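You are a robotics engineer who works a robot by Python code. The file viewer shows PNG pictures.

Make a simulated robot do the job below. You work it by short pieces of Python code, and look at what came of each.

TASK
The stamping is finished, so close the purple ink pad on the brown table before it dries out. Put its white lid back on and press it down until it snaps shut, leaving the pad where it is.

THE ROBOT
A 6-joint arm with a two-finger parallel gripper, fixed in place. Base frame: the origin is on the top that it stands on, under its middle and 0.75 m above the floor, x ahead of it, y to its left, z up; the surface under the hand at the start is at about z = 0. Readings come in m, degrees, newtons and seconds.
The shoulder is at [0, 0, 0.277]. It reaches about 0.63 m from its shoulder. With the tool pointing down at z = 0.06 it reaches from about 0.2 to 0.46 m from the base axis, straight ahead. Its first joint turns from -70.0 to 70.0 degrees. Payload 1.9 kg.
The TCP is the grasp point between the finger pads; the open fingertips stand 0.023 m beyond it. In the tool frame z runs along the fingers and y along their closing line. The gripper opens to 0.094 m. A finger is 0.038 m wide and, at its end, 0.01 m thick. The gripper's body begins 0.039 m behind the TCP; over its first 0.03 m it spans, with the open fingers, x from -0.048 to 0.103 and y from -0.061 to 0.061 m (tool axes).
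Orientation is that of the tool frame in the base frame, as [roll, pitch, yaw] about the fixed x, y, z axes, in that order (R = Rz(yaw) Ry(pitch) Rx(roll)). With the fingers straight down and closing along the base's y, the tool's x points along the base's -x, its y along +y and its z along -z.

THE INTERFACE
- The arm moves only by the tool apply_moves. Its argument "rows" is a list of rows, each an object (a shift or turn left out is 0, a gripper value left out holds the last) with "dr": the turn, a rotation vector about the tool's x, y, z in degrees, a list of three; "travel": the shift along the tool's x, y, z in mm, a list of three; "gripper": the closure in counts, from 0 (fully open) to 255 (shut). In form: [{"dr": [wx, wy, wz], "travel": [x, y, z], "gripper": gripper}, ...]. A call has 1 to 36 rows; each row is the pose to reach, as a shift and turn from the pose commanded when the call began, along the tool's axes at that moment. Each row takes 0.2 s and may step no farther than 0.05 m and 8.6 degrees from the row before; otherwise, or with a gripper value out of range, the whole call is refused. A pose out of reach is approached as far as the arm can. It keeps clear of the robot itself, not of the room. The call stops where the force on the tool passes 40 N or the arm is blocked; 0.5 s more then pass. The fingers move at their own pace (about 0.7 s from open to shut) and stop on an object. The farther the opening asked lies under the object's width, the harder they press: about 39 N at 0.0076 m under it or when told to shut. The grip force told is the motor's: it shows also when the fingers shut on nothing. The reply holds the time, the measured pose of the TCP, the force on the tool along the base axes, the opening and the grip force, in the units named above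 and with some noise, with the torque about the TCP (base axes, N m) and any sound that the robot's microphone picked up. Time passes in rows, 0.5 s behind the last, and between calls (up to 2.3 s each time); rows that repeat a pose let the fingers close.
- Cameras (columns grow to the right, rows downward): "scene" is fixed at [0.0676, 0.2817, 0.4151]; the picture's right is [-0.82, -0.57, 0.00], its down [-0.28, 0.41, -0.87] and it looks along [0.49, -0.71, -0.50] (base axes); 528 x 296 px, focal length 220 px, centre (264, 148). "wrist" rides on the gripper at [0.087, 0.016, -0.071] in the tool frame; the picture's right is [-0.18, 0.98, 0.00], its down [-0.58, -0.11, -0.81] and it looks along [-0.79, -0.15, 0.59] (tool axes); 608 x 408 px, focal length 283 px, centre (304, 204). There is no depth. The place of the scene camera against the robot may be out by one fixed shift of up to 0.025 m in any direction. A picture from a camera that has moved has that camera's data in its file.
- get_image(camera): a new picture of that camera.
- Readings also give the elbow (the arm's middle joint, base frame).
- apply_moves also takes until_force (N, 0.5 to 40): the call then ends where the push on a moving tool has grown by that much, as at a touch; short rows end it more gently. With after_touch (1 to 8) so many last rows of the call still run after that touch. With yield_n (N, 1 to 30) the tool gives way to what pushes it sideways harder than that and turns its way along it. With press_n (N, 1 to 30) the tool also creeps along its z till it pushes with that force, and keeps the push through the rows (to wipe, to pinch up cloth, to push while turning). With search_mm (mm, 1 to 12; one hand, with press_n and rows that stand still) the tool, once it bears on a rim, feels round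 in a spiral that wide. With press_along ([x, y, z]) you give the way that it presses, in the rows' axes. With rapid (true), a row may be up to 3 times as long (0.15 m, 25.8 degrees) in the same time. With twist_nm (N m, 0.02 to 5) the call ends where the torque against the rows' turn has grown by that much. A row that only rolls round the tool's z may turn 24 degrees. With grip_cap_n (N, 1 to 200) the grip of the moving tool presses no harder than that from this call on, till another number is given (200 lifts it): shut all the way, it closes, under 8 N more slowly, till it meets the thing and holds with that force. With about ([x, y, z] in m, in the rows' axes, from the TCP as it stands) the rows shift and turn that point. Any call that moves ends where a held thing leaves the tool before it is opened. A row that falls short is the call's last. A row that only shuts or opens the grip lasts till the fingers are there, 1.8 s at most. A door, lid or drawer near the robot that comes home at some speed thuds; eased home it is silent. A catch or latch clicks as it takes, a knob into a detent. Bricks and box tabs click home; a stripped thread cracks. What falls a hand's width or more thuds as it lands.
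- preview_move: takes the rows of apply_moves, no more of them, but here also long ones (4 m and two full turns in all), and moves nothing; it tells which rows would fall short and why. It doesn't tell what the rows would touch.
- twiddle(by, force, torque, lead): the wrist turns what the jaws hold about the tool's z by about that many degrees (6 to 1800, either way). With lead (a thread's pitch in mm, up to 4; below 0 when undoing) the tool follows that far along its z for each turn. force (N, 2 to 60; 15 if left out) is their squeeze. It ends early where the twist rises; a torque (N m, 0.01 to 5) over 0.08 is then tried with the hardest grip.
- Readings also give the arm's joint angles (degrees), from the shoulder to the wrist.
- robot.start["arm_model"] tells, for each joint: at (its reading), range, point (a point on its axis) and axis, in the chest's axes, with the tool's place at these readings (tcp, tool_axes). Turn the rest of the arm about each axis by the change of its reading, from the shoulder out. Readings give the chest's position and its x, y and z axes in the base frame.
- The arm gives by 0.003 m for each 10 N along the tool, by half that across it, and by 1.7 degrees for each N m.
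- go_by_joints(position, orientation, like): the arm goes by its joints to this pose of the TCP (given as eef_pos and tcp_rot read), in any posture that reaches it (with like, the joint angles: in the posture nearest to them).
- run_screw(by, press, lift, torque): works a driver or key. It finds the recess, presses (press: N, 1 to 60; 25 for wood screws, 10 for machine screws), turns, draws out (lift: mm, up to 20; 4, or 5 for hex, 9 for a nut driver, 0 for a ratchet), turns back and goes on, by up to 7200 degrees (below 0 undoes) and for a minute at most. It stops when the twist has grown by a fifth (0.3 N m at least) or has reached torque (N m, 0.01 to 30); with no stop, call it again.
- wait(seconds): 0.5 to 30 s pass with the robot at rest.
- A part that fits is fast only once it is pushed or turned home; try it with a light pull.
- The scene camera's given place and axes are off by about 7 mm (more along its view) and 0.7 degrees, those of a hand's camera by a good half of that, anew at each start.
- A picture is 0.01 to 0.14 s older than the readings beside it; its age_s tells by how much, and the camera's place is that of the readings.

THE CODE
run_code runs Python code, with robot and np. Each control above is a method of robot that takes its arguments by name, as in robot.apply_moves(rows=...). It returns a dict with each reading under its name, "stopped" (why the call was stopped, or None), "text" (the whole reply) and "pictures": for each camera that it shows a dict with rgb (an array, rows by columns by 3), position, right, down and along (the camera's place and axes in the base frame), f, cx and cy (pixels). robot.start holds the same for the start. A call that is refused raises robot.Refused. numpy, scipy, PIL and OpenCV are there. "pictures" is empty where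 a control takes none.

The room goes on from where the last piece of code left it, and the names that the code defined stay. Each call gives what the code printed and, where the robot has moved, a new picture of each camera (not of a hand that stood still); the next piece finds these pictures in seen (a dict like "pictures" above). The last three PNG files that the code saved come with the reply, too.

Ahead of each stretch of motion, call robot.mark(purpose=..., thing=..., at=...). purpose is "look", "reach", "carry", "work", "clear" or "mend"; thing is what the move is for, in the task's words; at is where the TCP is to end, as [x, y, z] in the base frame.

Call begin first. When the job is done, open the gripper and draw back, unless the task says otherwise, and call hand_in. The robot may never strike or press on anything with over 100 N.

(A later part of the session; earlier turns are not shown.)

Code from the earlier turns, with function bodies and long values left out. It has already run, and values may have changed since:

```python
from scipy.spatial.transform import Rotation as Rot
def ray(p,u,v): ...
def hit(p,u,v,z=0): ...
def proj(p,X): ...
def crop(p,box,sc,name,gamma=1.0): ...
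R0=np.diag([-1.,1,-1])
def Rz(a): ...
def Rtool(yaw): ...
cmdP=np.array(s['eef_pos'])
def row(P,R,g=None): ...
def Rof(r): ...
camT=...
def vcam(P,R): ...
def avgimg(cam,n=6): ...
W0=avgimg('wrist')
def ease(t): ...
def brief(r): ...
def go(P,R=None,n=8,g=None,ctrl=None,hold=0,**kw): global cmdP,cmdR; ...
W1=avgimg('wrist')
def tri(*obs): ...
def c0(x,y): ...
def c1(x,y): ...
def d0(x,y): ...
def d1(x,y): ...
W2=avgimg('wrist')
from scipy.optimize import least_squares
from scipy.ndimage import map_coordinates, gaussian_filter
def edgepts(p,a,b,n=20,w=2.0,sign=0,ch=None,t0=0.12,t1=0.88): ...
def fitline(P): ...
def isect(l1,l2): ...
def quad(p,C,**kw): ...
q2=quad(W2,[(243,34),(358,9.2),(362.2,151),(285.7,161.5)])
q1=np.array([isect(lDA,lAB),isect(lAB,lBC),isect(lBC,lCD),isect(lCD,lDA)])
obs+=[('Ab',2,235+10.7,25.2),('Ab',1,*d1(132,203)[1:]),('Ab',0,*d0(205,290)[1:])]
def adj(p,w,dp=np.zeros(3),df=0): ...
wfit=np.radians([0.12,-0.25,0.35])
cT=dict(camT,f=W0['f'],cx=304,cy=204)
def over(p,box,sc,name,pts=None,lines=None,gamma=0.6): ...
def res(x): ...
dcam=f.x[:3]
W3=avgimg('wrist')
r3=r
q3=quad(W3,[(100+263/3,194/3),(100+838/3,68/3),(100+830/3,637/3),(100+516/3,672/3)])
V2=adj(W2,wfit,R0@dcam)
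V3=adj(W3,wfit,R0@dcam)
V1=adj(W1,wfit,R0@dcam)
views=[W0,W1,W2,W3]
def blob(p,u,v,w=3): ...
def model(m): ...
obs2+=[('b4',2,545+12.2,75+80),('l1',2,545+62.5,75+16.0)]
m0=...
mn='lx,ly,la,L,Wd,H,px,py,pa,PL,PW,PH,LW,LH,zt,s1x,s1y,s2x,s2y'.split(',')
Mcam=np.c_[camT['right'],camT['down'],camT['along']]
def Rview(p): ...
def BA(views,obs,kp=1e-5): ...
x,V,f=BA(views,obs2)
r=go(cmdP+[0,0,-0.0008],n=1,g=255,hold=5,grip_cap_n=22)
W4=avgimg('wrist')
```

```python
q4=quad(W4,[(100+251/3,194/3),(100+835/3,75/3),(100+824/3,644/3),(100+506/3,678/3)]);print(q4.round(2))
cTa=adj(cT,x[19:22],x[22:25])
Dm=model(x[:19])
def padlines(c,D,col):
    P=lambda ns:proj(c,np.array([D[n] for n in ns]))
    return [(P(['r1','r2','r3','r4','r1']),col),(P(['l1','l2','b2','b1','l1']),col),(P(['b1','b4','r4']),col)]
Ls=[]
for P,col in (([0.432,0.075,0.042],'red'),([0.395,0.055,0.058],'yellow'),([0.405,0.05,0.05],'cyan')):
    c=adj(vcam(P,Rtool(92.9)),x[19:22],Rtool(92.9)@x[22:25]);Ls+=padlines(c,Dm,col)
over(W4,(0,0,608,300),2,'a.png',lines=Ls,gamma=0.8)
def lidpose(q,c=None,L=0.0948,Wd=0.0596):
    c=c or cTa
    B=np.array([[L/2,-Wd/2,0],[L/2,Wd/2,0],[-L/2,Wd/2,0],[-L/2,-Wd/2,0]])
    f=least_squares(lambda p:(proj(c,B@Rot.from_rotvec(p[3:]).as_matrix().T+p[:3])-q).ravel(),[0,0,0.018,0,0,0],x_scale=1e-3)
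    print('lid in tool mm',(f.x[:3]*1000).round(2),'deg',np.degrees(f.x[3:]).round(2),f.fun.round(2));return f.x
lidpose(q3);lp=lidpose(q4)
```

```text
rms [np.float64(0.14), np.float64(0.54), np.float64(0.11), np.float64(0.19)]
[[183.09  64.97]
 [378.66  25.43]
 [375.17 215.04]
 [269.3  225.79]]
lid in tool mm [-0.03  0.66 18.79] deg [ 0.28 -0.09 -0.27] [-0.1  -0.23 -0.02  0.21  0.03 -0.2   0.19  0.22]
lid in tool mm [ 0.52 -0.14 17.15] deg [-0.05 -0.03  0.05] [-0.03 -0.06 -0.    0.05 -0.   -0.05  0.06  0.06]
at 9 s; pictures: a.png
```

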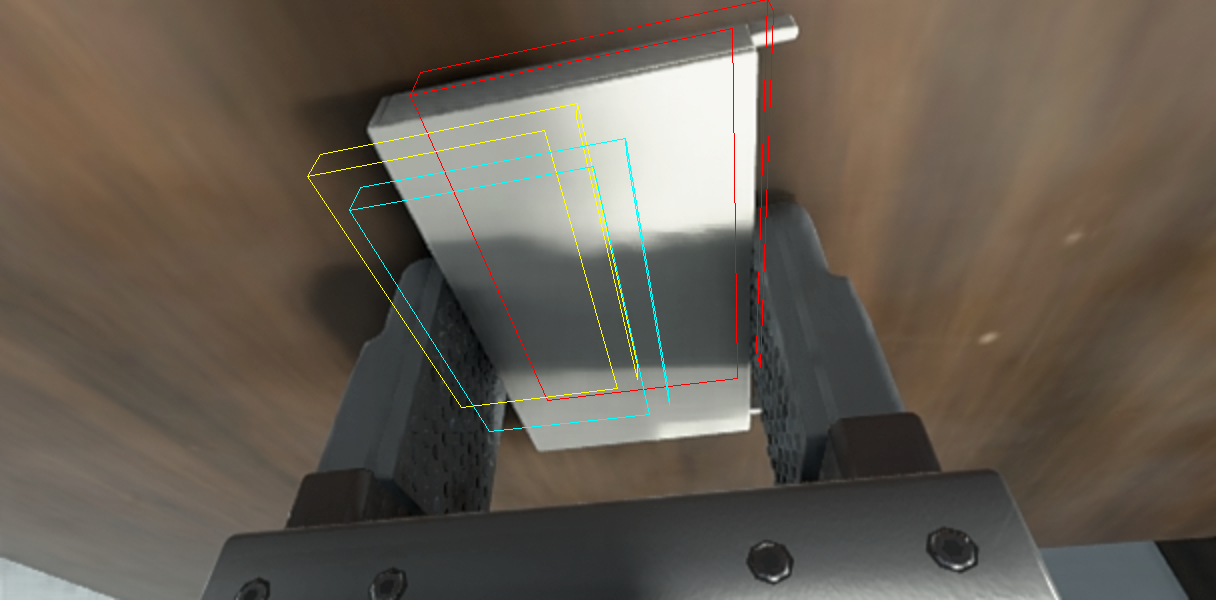

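```python
robot.mark(purpose='carry',thing='white lid',at=[0.432,0.075,0.028])
r=go([0.4325,0.0755,0.046],Rtool(92.8),n=18,ctrl=[cmdP+[0,0,0.075],[0.4325,0.0755,0.095]],hold=2)
W5=avgimg('wrist');S5=avgimg('scene');r5=r
crop(W5,(160,0,440,140),5,'a.png',0.7);crop(S5,(160,175,240,245),14,'b.png',0.6)
```

```text
time_s: 13.0
eef_pos: [0.4308, 0.0755, 0.0459]
tcp_rot: [180.0, 0.1, -87.4]
force: [-0.1, -0.1, -0.9]
mean force: [-0.04, -0.16, -0.16]
wrist_torque: [0.01, 0.0, 0.01]
grip_width: 0.0583
grip_force: 19.1
joint angles: [-9.9, 78.1, 0.0, 46.1, -17.6, 65.3, -100.5]
elbow: [0.2513, 0.0447, 0.3075]
joints allow a turn about the tool's z of: [270.0, -70.0]
chest position: [0.0001, 0.0013, 0.2777]
chest axes: [[1.0, 0.0, 0.0], [0.0, 1.0, 0.0], [0.0, 0.0, 1.0]]
taken
taken
at 13 s; pictures: scene, wrist, a.png, b.png
```

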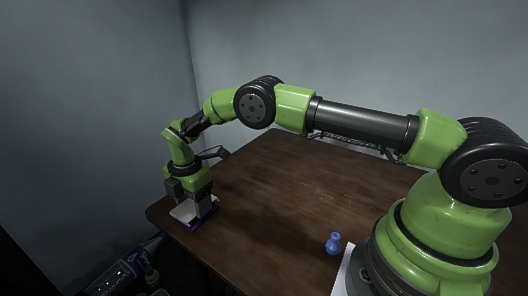

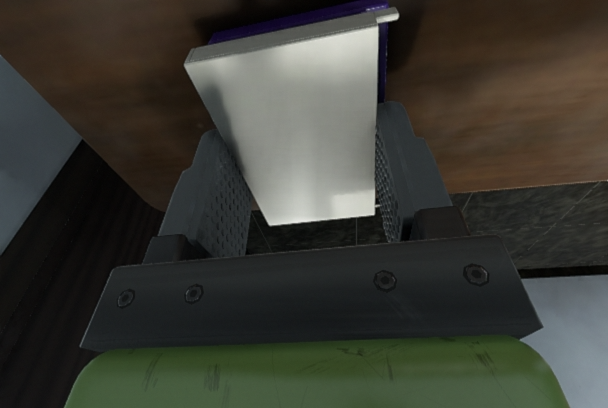

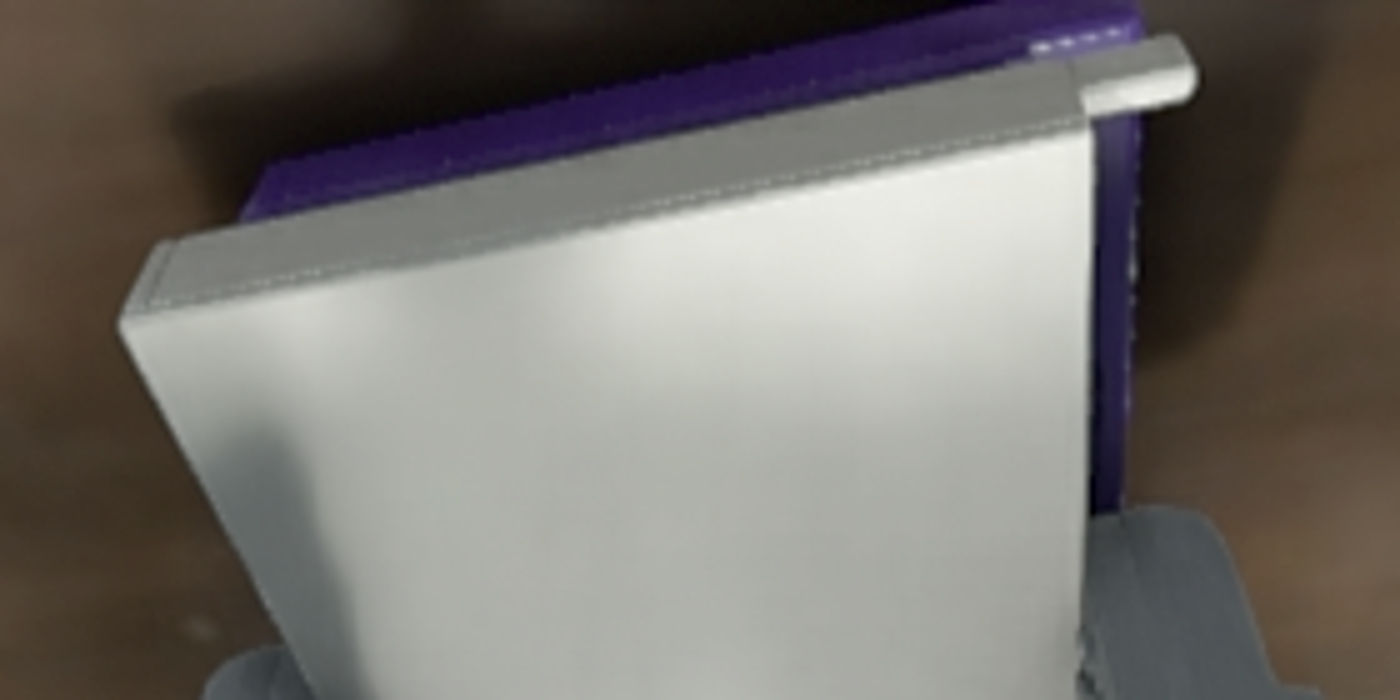

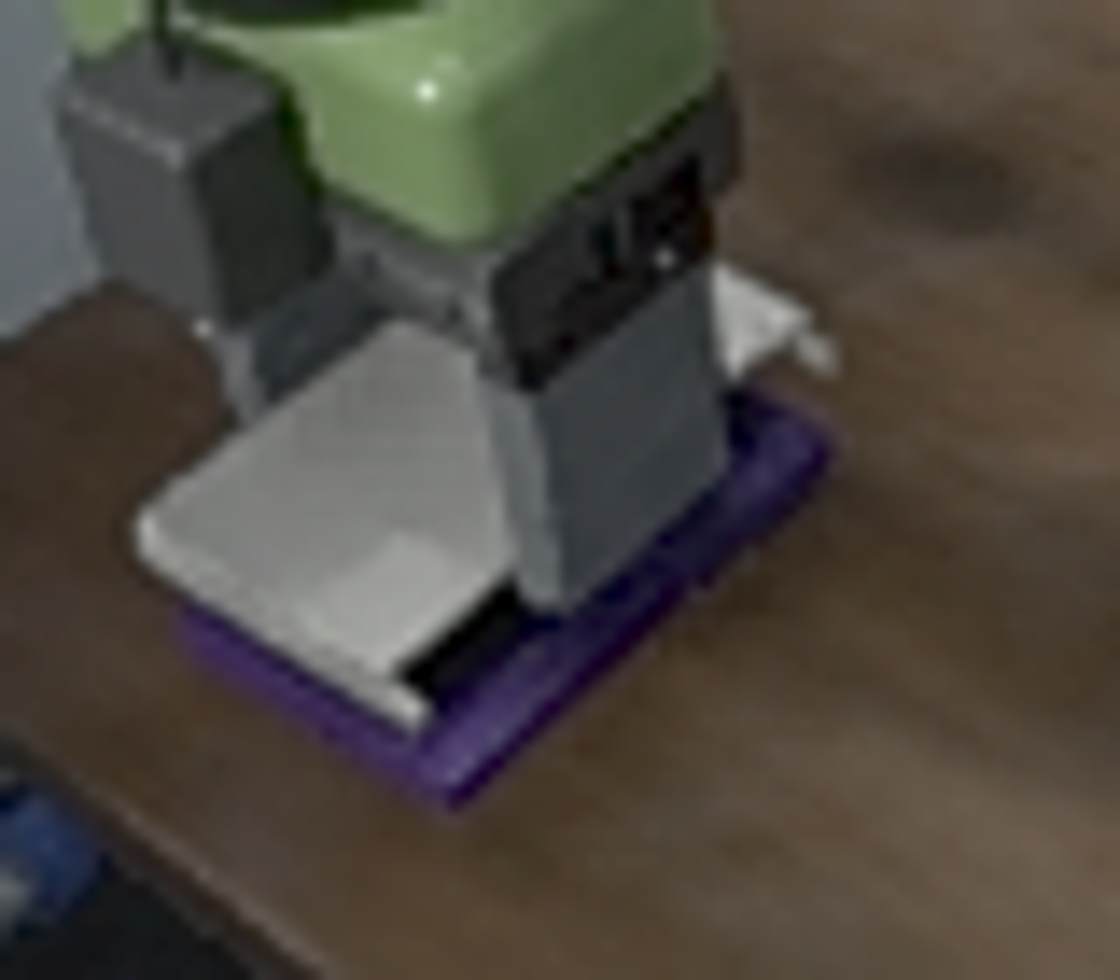

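```python
W5=avgimg('wrist',16)
q5=quad(W5,q4);lp=lidpose(q5)
pur=[0,-1,1]
eb=edgepts(W5,(160+268/5,163/5),(160+1000/5,0.5),ch=[0.3,0,1],t0=0.04,t1=0.88,n=30);print('bottom',fitline(eb)[1])
el=edgepts(W5,(160+1143/5,115/5),(160+1124/5,505/5),ch=[-0.5,-0.5,1],n=20,w=3);print('ledge',fitline(el)[1],el[[0,-1]])
crop(W5,(340,0,410,50),16,'a.png',0.5);crop(W5,(185,20,245,65),18,'b.png',0.5)
for zt in (0.0455,0.047,0.0485):
    B=np.array([hit(cTa,*q,zt) for q in eb]);E=np.array([hit(cTa,*q,zt-0.0062) for q in el])
    pb=np.polyfit(B[:,1],B[:,0],1);pe=np.polyfit(E[:,0],E[:,1],1)
    print(zt,'near x',round(pb[1]*1000,2),'yaw',-np.degrees(pb[0]).round(2),'ledge y at 45',(np.polyval(pe,0.045)*1000).round(2),'yaw',np.degrees(pe[0]).round(2),'b4',(hit(cTa,160+268/5,163/5,zt)*1000).round(2),'l1',(hit(cTa,160+1143/5,27/5,zt-0.0062)*1000).round(2),'ledge inner',(hit(cTa,160+1030/5,45/5,zt-0.0062)*1000).round(2))
print('lid bottom A',hit(cTa,160+158/5,242/5,0.0272)*1000,'ear',hit(cTa,160+1180/5,32/5,0.0272)*1000)
print(W5['position'],W4['position'])
```

```text
taken
rms [np.float64(0.28), np.float64(0.31), np.float64(0.11), np.float64(0.42)]
lid in tool mm [ 0.34 -0.22 17.22] deg [ 0.12 -0.03  0.21] [ 0.12 -0.06 -0.14  0.19  0.93 -0.3  -0.92  0.06]
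bottom 0.10459814431491563
ledge 0.3224027196147582 [[387.9065052   32.34842974]
 [384.98202529  91.62665251]]
0.0455 near x 45.22 yaw -0.28 ledge y at 45 36.46 yaw -0.23 b4 [ 45.21 -26.85  45.5 ] l1 [44.17 36.43 39.3 ] ledge inner [44.53 29.01 39.3 ]
0.047 near x 44.71 yaw -0.28 ledge y at 45 36.74 yaw -0.23 b4 [ 44.7 -27.4  47. ] l1 [43.62 36.71 40.8 ] ledge inner [43.98 29.2  40.8 ]
0.0485 near x 44.2 yaw -0.28 ledge y at 45 37.02 yaw -0.23 b4 [ 44.19 -27.95  48.5 ] l1 [43.06 37.   42.3 ] ledge inner [43.43 29.38 42.3 ]
lid bottom A [ 48.29400657 -29.42378703  27.2       ] ear [47.95621276 36.29889344 27.2       ]
[ 0.4198 -0.0119  0.1163] [ 0.2851 -0.138   0.0971]
at 13 s; pictures: a.png, b.png
```

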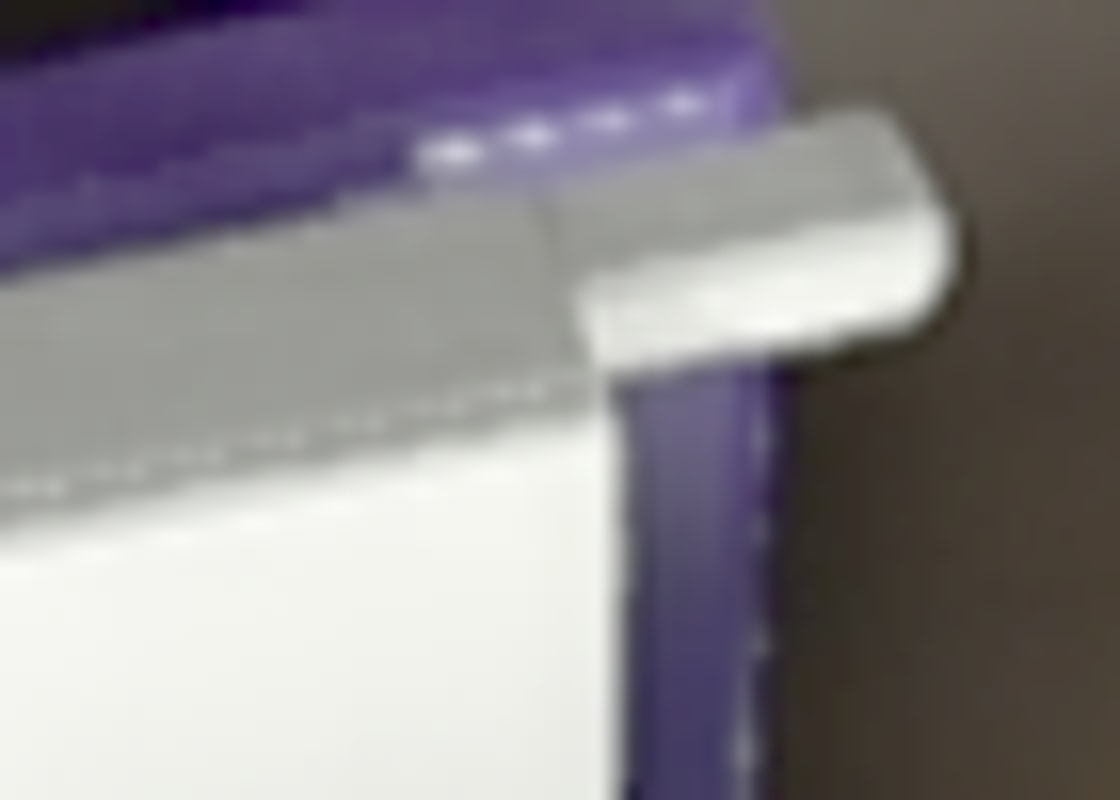

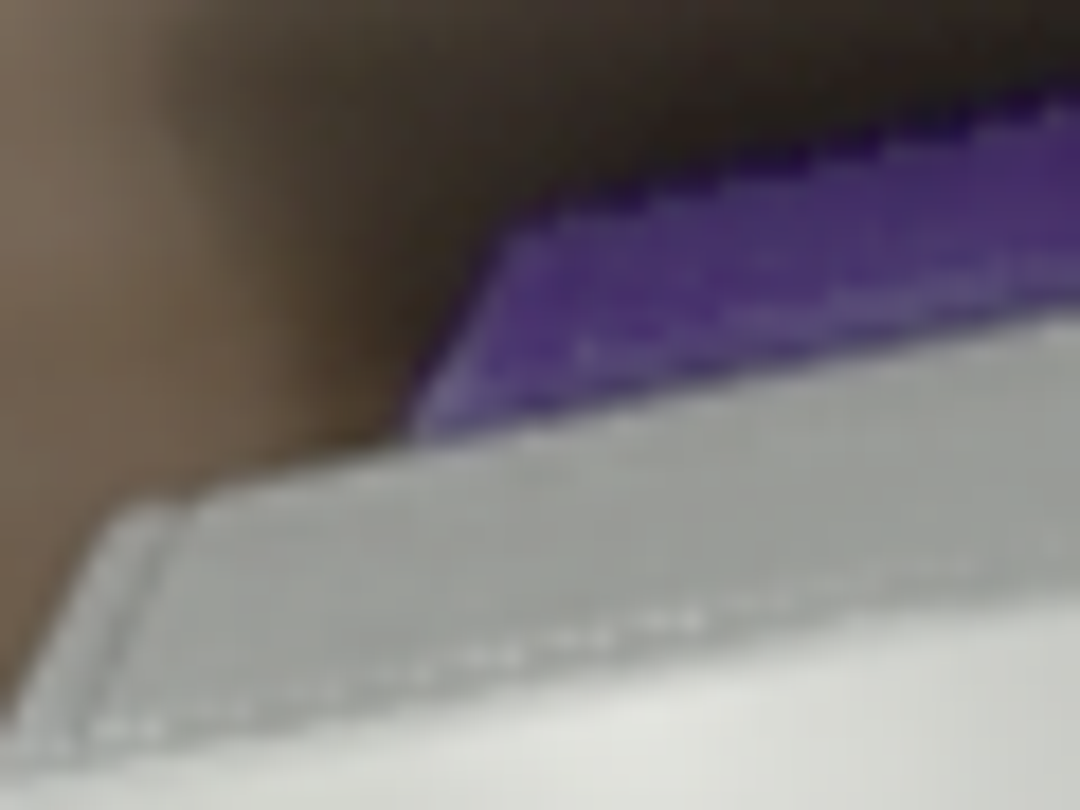

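```python
r=go(cmdP+[0,0.001,-0.009],Rtool(93.1),n=4,hold=2,until_force=4)
W6=avgimg('wrist',16);r6=r
crop(W6,(160,0,440,140),5,'a.png',0.55);crop(W6,(340,0,410,50),16,'b.png',0.5);crop(W6,(175,20,235,65),18,'c.png',0.5)
print(W6['position'])
```

```text
time_s: 14.4
eef_pos: [0.4322, 0.0758, 0.0364]
tcp_rot: [-180.0, 0.1, -86.9]
force: [-0.9, -0.1, 0.6]
mean force: [0.15, -0.31, 0.0]
wrist_torque: [0.01, 0.01, 0.02]
grip_width: 0.0583
grip_force: 18.8
joint angles: [-10.0, 80.1, 0.0, 44.1, -17.7, 65.5, -101.1]
elbow: [0.2545, 0.0485, 0.2981]
joints allow a turn about the tool's z of: [270.0, -70.0]
chest position: [0.0001, 0.0013, 0.2777]
chest axes: [[1.0, 0.0, 0.0], [0.0, 1.0, 0.0], [0.0, 0.0, 1.0]]
taken
[ 0.4205 -0.0107  0.1066]
at 14 s; pictures: scene, wrist, a.png, b.png, c.png
```

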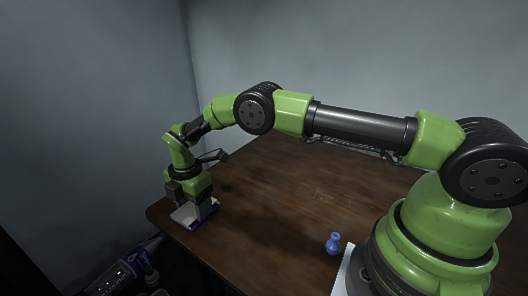

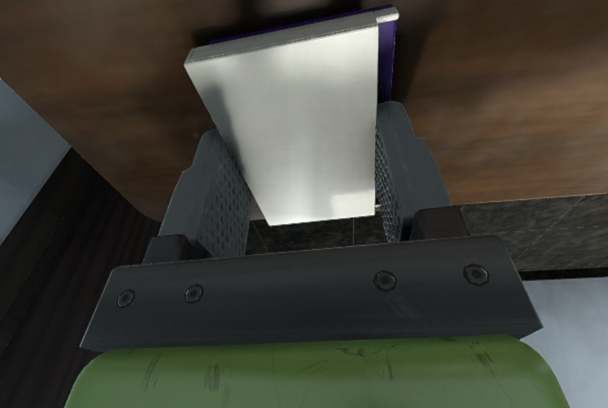

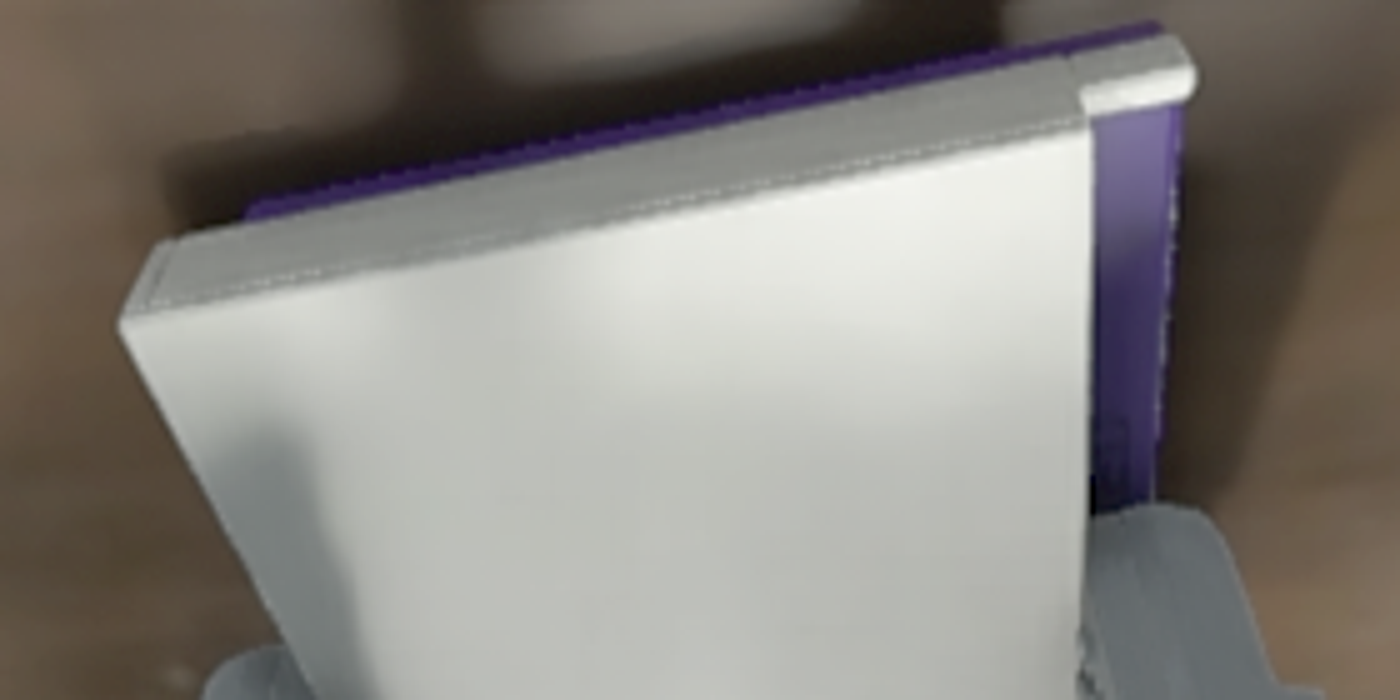

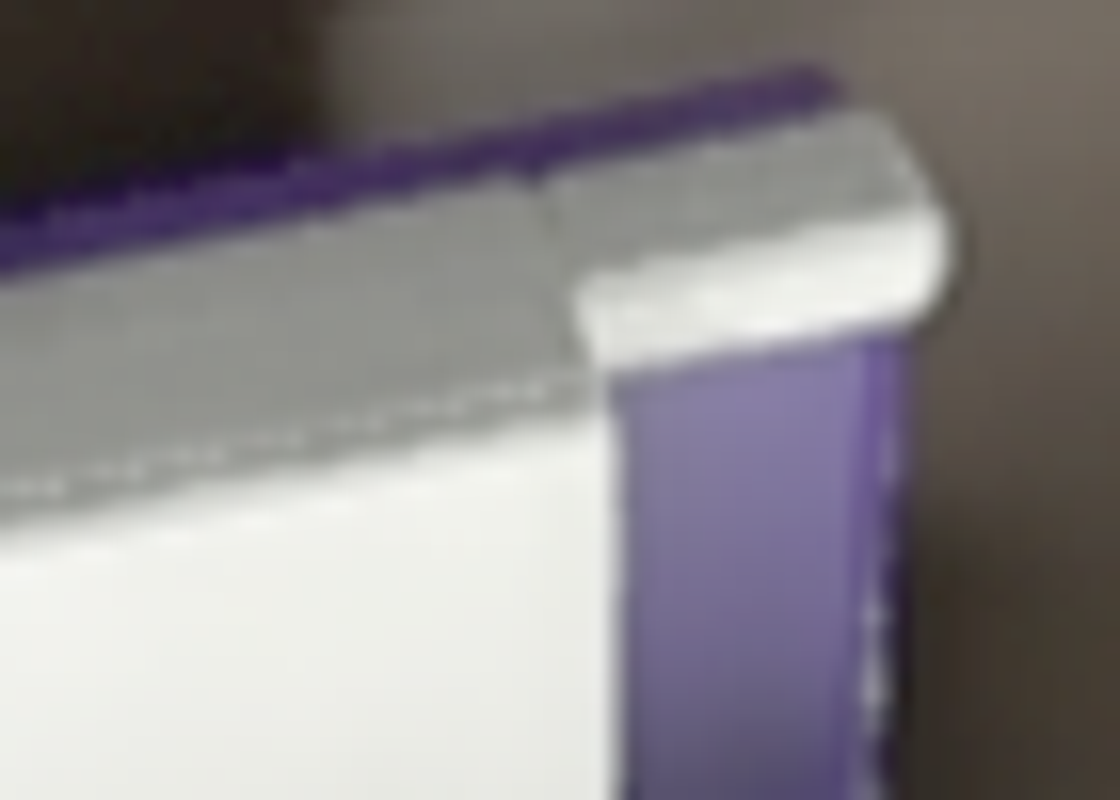

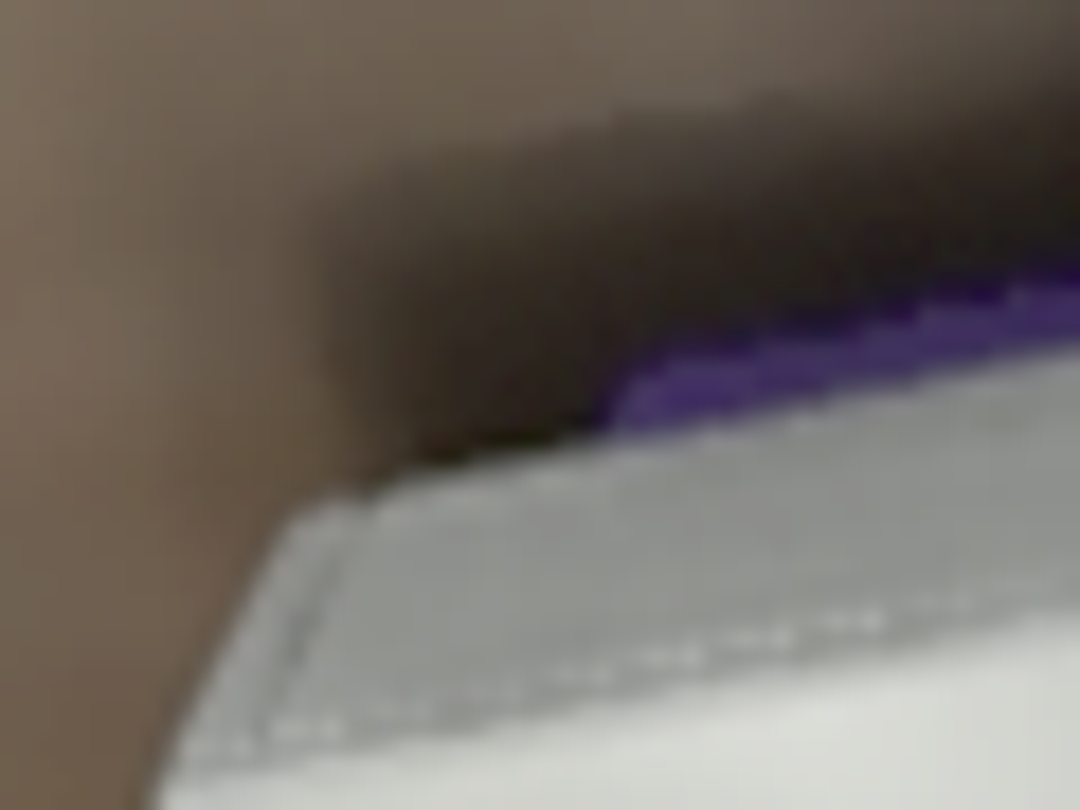

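```python
eb=edgepts(W6,(175+630/18,20+350/18),(340+825/16,60/16),ch=[0,-1,1],t0=0.04,t1=0.9,n=30,w=1.8);print('bottom',fitline(eb)[1])
el=edgepts(W6,(160+1186/5,110/5),(160+1157/5,500/5),ch=[-0.5,-0.5,1],n=20,w=3);print('ledge',fitline(el)[1],el[[0,-1]])
elb=edgepts(W6,(175+400/18,20+480/18),(340+860/16,108/16),ch=[0,1,0],n=30,w=1.8)
B=np.array([hit(cTa,*q,0.0275) for q in elb]);pb=np.polyfit(B[:,1],B[:,0],1);print('lid bottom x',pb[1]*1000,-np.degrees(pb[0]))
for zt in (0.0365,0.038,0.0395):
    B=np.array([hit(cTa,*q,zt) for q in eb]);E=np.array([hit(cTa,*q,zt-0.0062) for q in el])
    pb=np.polyfit(B[:,1],B[:,0],1);pe=np.polyfit(E[:,0],E[:,1],1)
    print(zt,'near x',round(pb[1]*1000,2),'yaw',-np.degrees(pb[0]).round(2),'ledge y at 45',(np.polyval(pe,0.045)*1000).round(2),'yaw',np.degrees(pe[0]).round(2),'b4',(hit(cTa,175+630/18,20+350/18,zt)*1000).round(2),'b1',(hit(cTa,340+825/16,60/16,zt)*1000).round(2))
print('ear top',hit(cTa,340+750/16,240/16,0.0215)*1000,hit(cTa,340+770/16,348/16,0.0215)*1000,'front wall',hit(cTa,175+300/18,20+505/18,0.0275)*1000,hit(cTa,175+372/18,20+495/18,0.0275)*1000)
```

```text
bottom 0.12061619885242804
ledge 0.23230603908115544 [[395.82411804  31.30944468]
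 [391.49930969  90.59563072]]
lid bottom x 48.01597555595698 0.23097156253225753
0.0365 near x 45.91 yaw 0.46 ledge y at 45 37.36 yaw 0.18 b4 [ 46.42 -25.78  36.5 ] b1 [45.49 36.81 36.5 ]
0.038 near x 45.37 yaw 0.46 ledge y at 45 37.68 yaw 0.18 b4 [ 45.89 -26.36  38.  ] b1 [44.95 37.11 38.  ]
0.0395 near x 44.82 yaw 0.46 ledge y at 45 38.01 yaw 0.18 b4 [ 45.35 -26.95  39.5 ] b1 [44.4  37.41 39.5 ]
ear top [48.40029826 32.67032676 21.5       ] [46.55708352 33.09972958 21.5       ] front wall [ 48.27967405 -29.48554277  27.5       ] [ 48.19378849 -28.09282758  27.5       ]
at 14 s; pictures: none, as the robot has not moved
```

```python
P0=cmdP.copy()
r=go(P0+[-0.0009,0,-0.0125],n=8,ctrl=[P0+[-0.0013,0,-0.002]],until_force=5)
W7=avgimg('wrist',12);S7=avgimg('scene');r7=r
crop(W7,(160,0,440,240),4,'a.png',0.55);crop(S7,(160,175,240,245),14,'b.png',0.6)
print(W7['position'],P0)
```

```text
time_s: 16.4
eef_pos: [0.4302, 0.0757, 0.0303]
tcp_rot: [179.9, 0.0, -86.9]
force: [0.7, -0.5, 1.8]
wrist_torque: [-0.04, 0.0, 0.01]
grip_width: 0.0583
grip_force: 19.0
joint angles: [-10.0, 80.9, 0.0, 44.2, -17.4, 64.5, -100.6]
elbow: [0.2555, 0.0439, 0.2952]
joints allow a turn about the tool's z of: [270.0, -70.0]
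chest position: [0.0001, 0.0013, 0.2777]
chest axes: [[1.0, 0.0, 0.0], [0.0, 1.0, 0.0], [0.0, 0.0, 1.0]]
stopped in row 8: the force on the tool changed by as much as was asked; the commanded pose now lies on the row's line, as far along as the tool got
taken
taken
[ 0.4209 -0.0105  0.1022] [0.4325 0.0765 0.037 ]
at 16 s; pictures: scene, wrist, a.png, b.png
```

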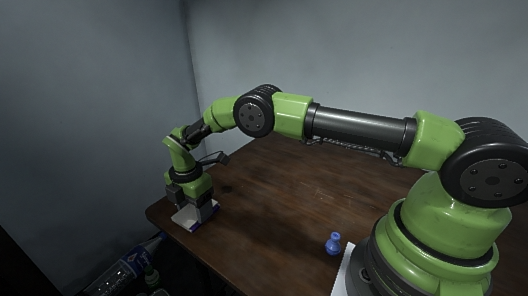

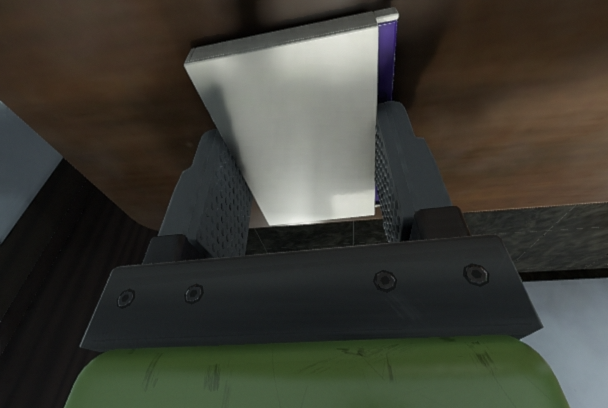

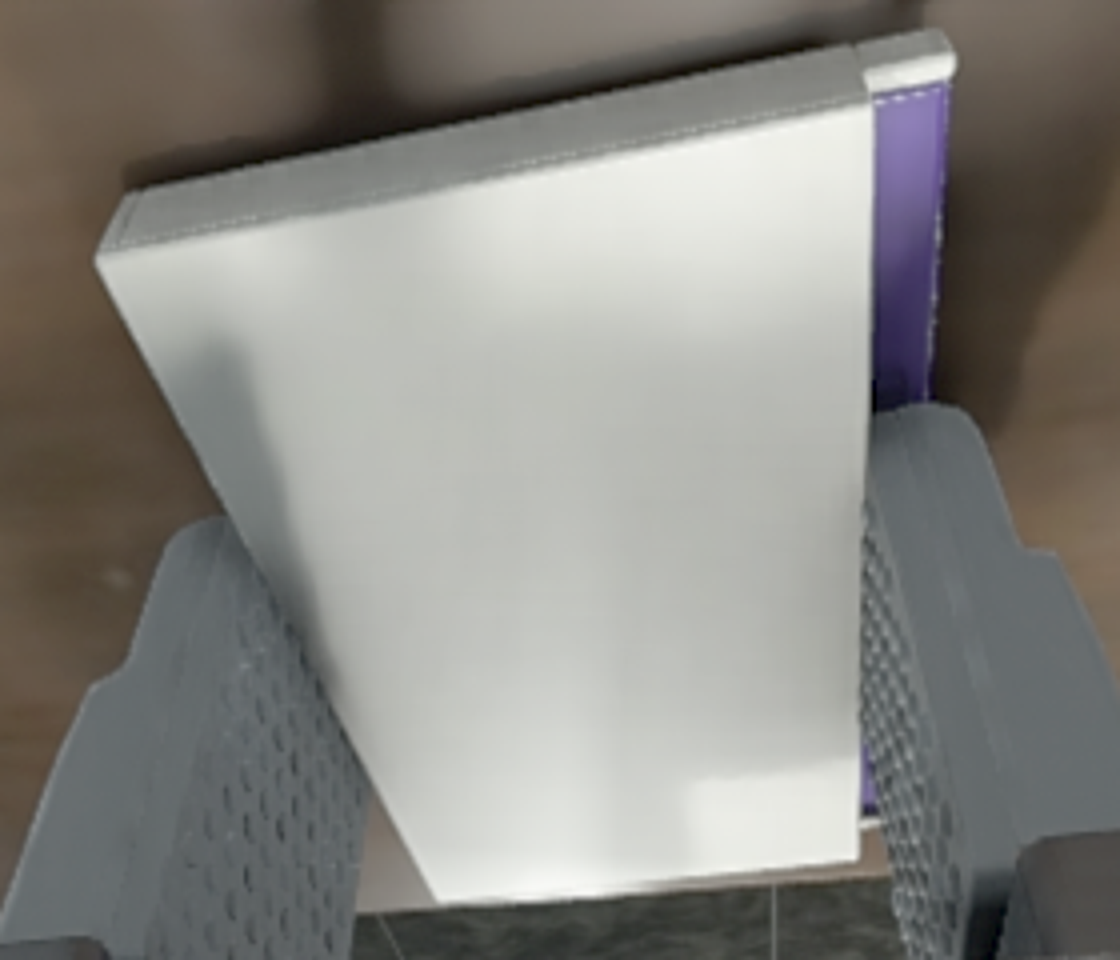

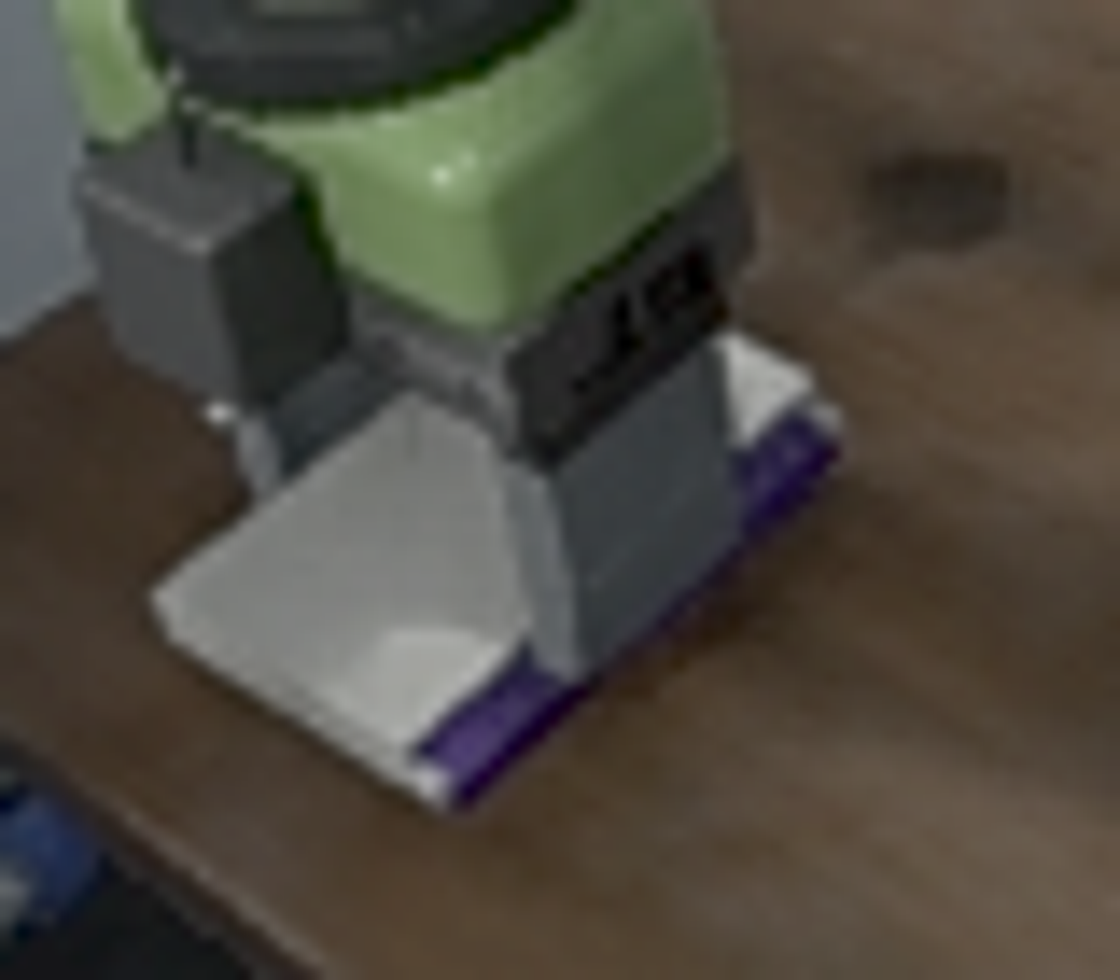

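```python
cmdR=Rtool(93.1);cmdP=np.array([0.4315,0.0765,0.031])
robot.mark(purpose='reach',thing='white lid',at=[0.4315,0.0765,0.042])
P0=cmdP.copy()
rows=[row(P0,cmdR,72)]*2+[row(P0+[0,0,dz],cmdR,72) for dz in (0.003,0.008,0.012,0.013)]+[row(P0+[0,0,0.013],cmdR,175)]*2
r=robot.apply_moves(rows=rows);brief(r);cmdP=P0+[0,0,0.013]
W8=avgimg('wrist',12);S8=avgimg('scene');r8=r
crop(W8,(160,0,440,240),4,'a.png',0.55);crop(S8,(160,175,240,245),14,'b.png',0.6)
print(W8['position'])
```

```text
time_s: 19.9
eef_pos: [0.4311, 0.077, 0.0434]
tcp_rot: [179.9, 0.1, -86.9]
force: [-0.7, -0.5, 0.6]
mean force: [0.1, 0.02, 0.05]
wrist_torque: [0.0, -0.01, 0.0]
grip_width: 0.0295
grip_force: 0.1
joint angles: [-10.1, 78.8, 0.0, 45.4, -17.8, 65.5, -100.9]
elbow: [0.2527, 0.0427, 0.3025]
joints allow a turn about the tool's z of: [270.0, -70.0]
chest position: [0.0001, 0.0013, 0.2777]
chest axes: [[1.0, 0.0, 0.0], [0.0, 1.0, 0.0], [0.0, 0.0, 1.0]]
taken
taken
[ 0.421  -0.0099  0.1132]
at 20 s; pictures: scene, wrist, a.png, b.png
```

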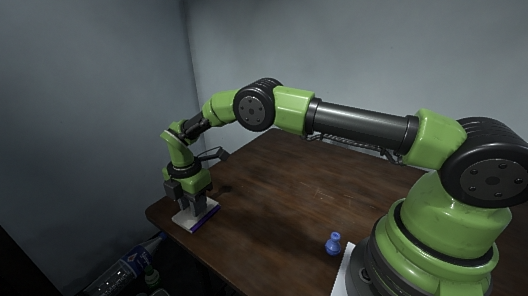

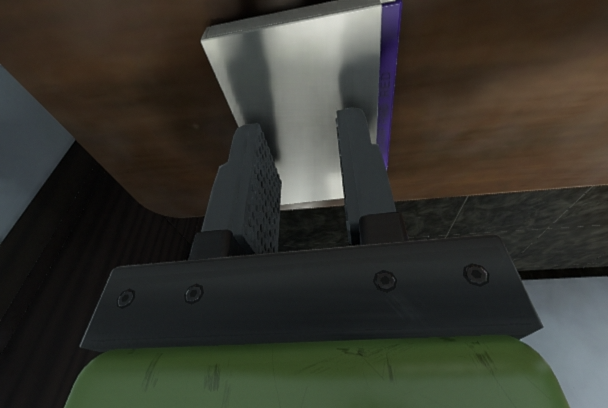

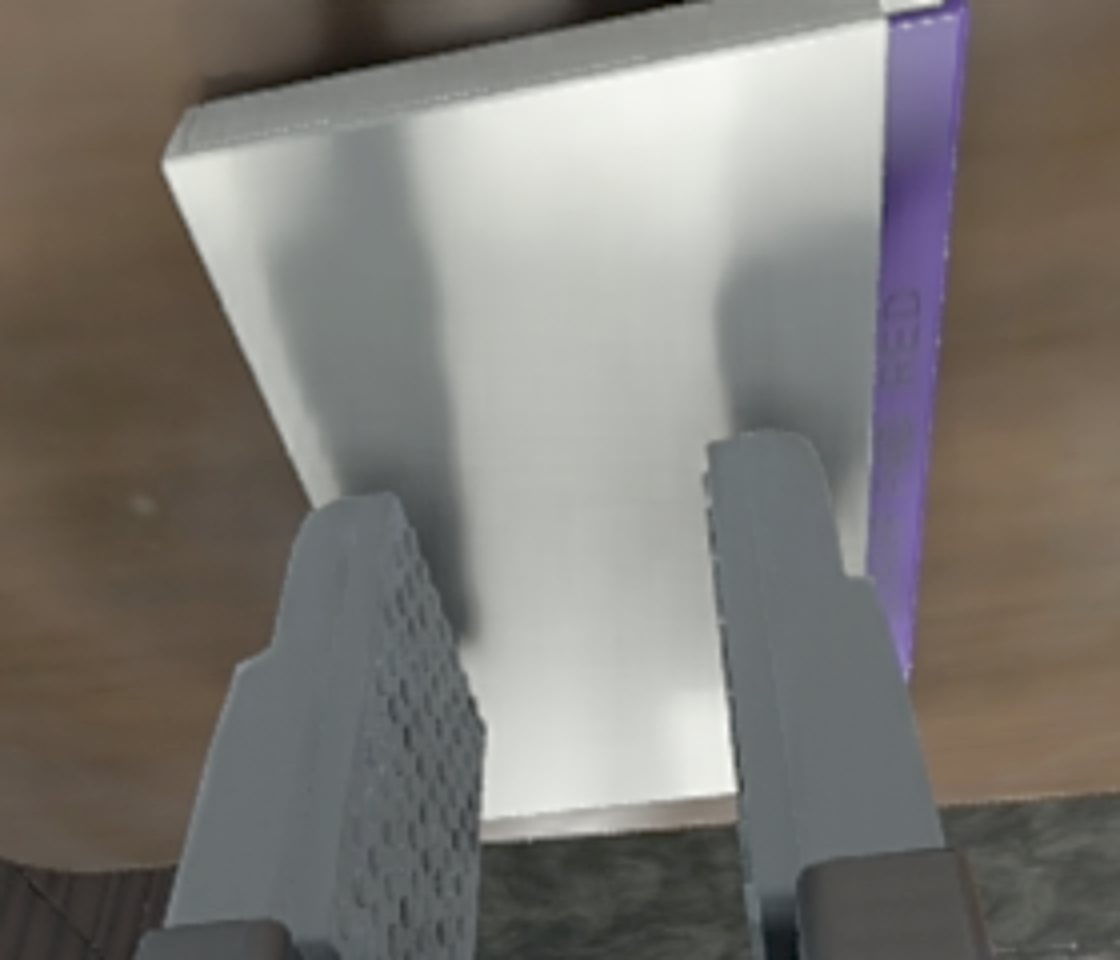

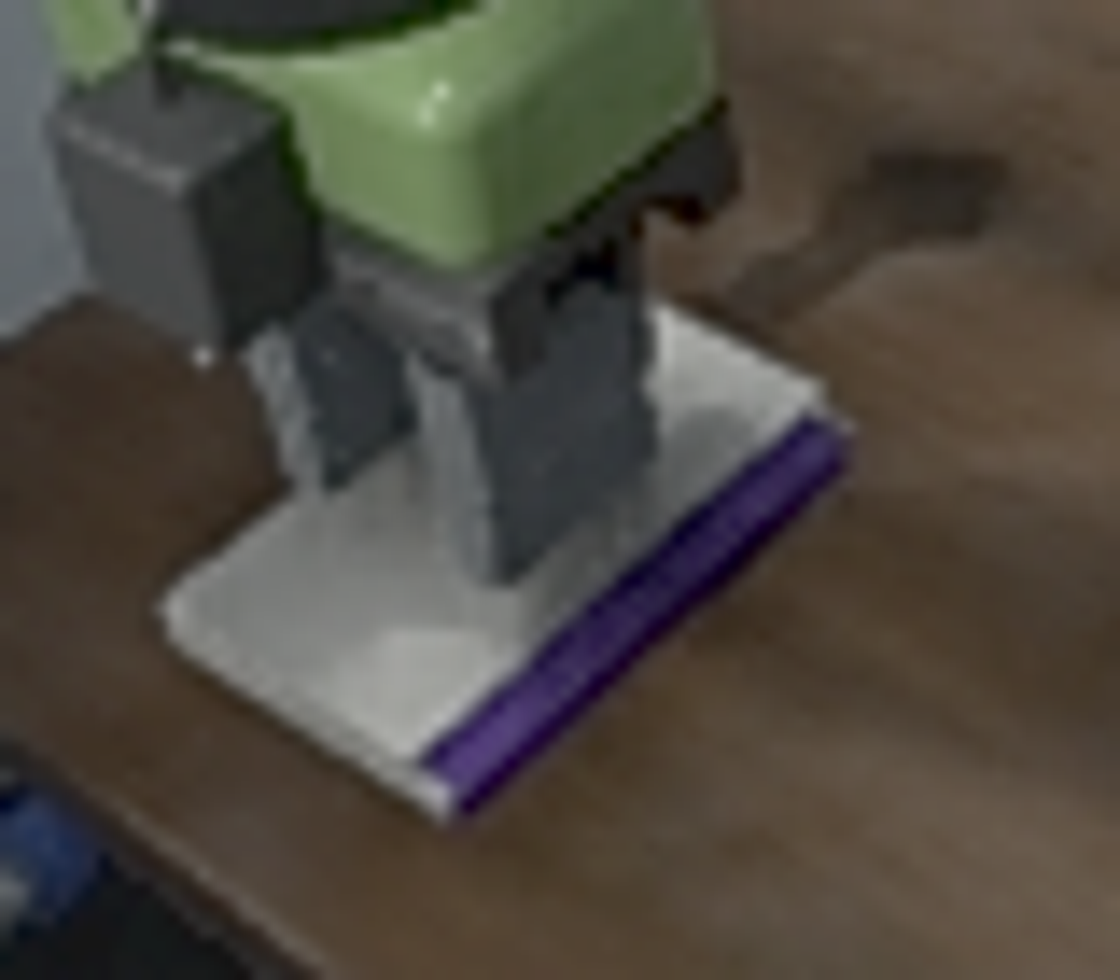

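```python
def lidfit(W,segs,p0):
    L,Wd=0.0948,0.0596
    B=np.array([[L/2,-Wd/2,0],[L/2,Wd/2,0],[-L/2,Wd/2,0],[-L/2,-Wd/2,0]])
    E=[(i,edgepts(W,a,b,ch=[0,1,0],sign=1,n=16,w=2.2)) for i,a,b in segs]
    def res(p):
        q=proj(cTa,B@Rot.from_rotvec(p[3:]).as_matrix().T+p[:3]);r=[]
        for i,e in E:
            d=q[(i+1)%4]-q[i];n=np.array([-d[1],d[0]])/np.linalg.norm(d);r+=list((e-q[i])@n)
        return np.array(r)
    f=least_squares(res,p0,x_scale=1e-3,loss='soft_l1',f_scale=0.3)
    print('lid in tool mm',(f.x[:3]*1000).round(2),'deg',np.degrees(f.x[3:]).round(2),f.fun.std().round(2));return f.x
k=lambda a,b:(160+a/4,b/4)
lidfit(W7,[(i,q4[i],q4[(i+1)%4]) for i in range(4)],lp)
l8=lidfit(W8,[(0,k(162,163),k(888,20)),(1,k(888,20),k(866,570)),(2,k(735,793),k(482,820)),(3,k(315,510),k(162,163))],lp)
for W,a,b,zl in ((W7,k(951,95),k(934,400),0.023),(W8,k(968,20),k(912,670),0.0355)):
    el=edgepts(W,a,b,ch=[-0.5,-0.5,1],n=20,w=3);E=np.array([hit(cTa,*q,zl) for q in el]);pe=np.polyfit(E[:,0],E[:,1],1);print(np.polyval(pe,0.03)*1000,np.degrees(pe[0]))
```

```text
lid in tool mm [ 0.07 -0.2  17.52] deg [ 1.03 -0.51  0.33] 0.59
lid in tool mm [ 1.04  2.26 30.55] deg [-0.13  0.18  0.79] 0.26
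36.0645074306331 -0.02653601573284537
39.700839676916395 1.113908436171857
at 20 s; pictures: none, as the robot has not moved
```

```python
robot.mark(purpose='work',thing='white lid',at=[0.4295,0.0757,0.033])
P0=cmdP.copy()
r=go(P0+[-0.002,-0.0008,-0.018],n=11,ctrl=[P0+[-0.003,-0.0012,-0.004],P0+[-0.002,-0.0008,-0.012]],hold=2,until_force=33)
W9=avgimg('wrist',12);S9=avgimg('scene');r9=r
crop(W9,(160,0,440,240),4,'a.png',0.55);crop(S9,(160,175,240,245),14,'b.png',0.6)
print(W9['position'])
```

```text
time_s: 22.7
eef_pos: [0.4296, 0.0764, 0.0351]
tcp_rot: [179.9, 0.1, -87.0]
force: [-4.0, -0.8, 24.5]
mean force: [-4.44, -0.51, 24.46]
wrist_torque: [-0.02, 0.19, -0.01]
grip_width: 0.0295
grip_force: 0.1
joint angles: [-10.0, 79.6, 0.0, 45.9, -17.2, 64.0, -100.4]
elbow: [0.2555, 0.0449, 0.2981]
joints allow a turn about the tool's z of: [270.0, -70.0]
chest position: [0.0001, 0.0013, 0.2777]
chest axes: [[1.0, 0.0, 0.0002], [0.0, 1.0, 0.0], [-0.0002, 0.0, 1.0]]
heard: snap
taken
taken
[ 0.4186 -0.0102  0.1056]
at 23 s; pictures: scene, wrist, a.png, b.png
```

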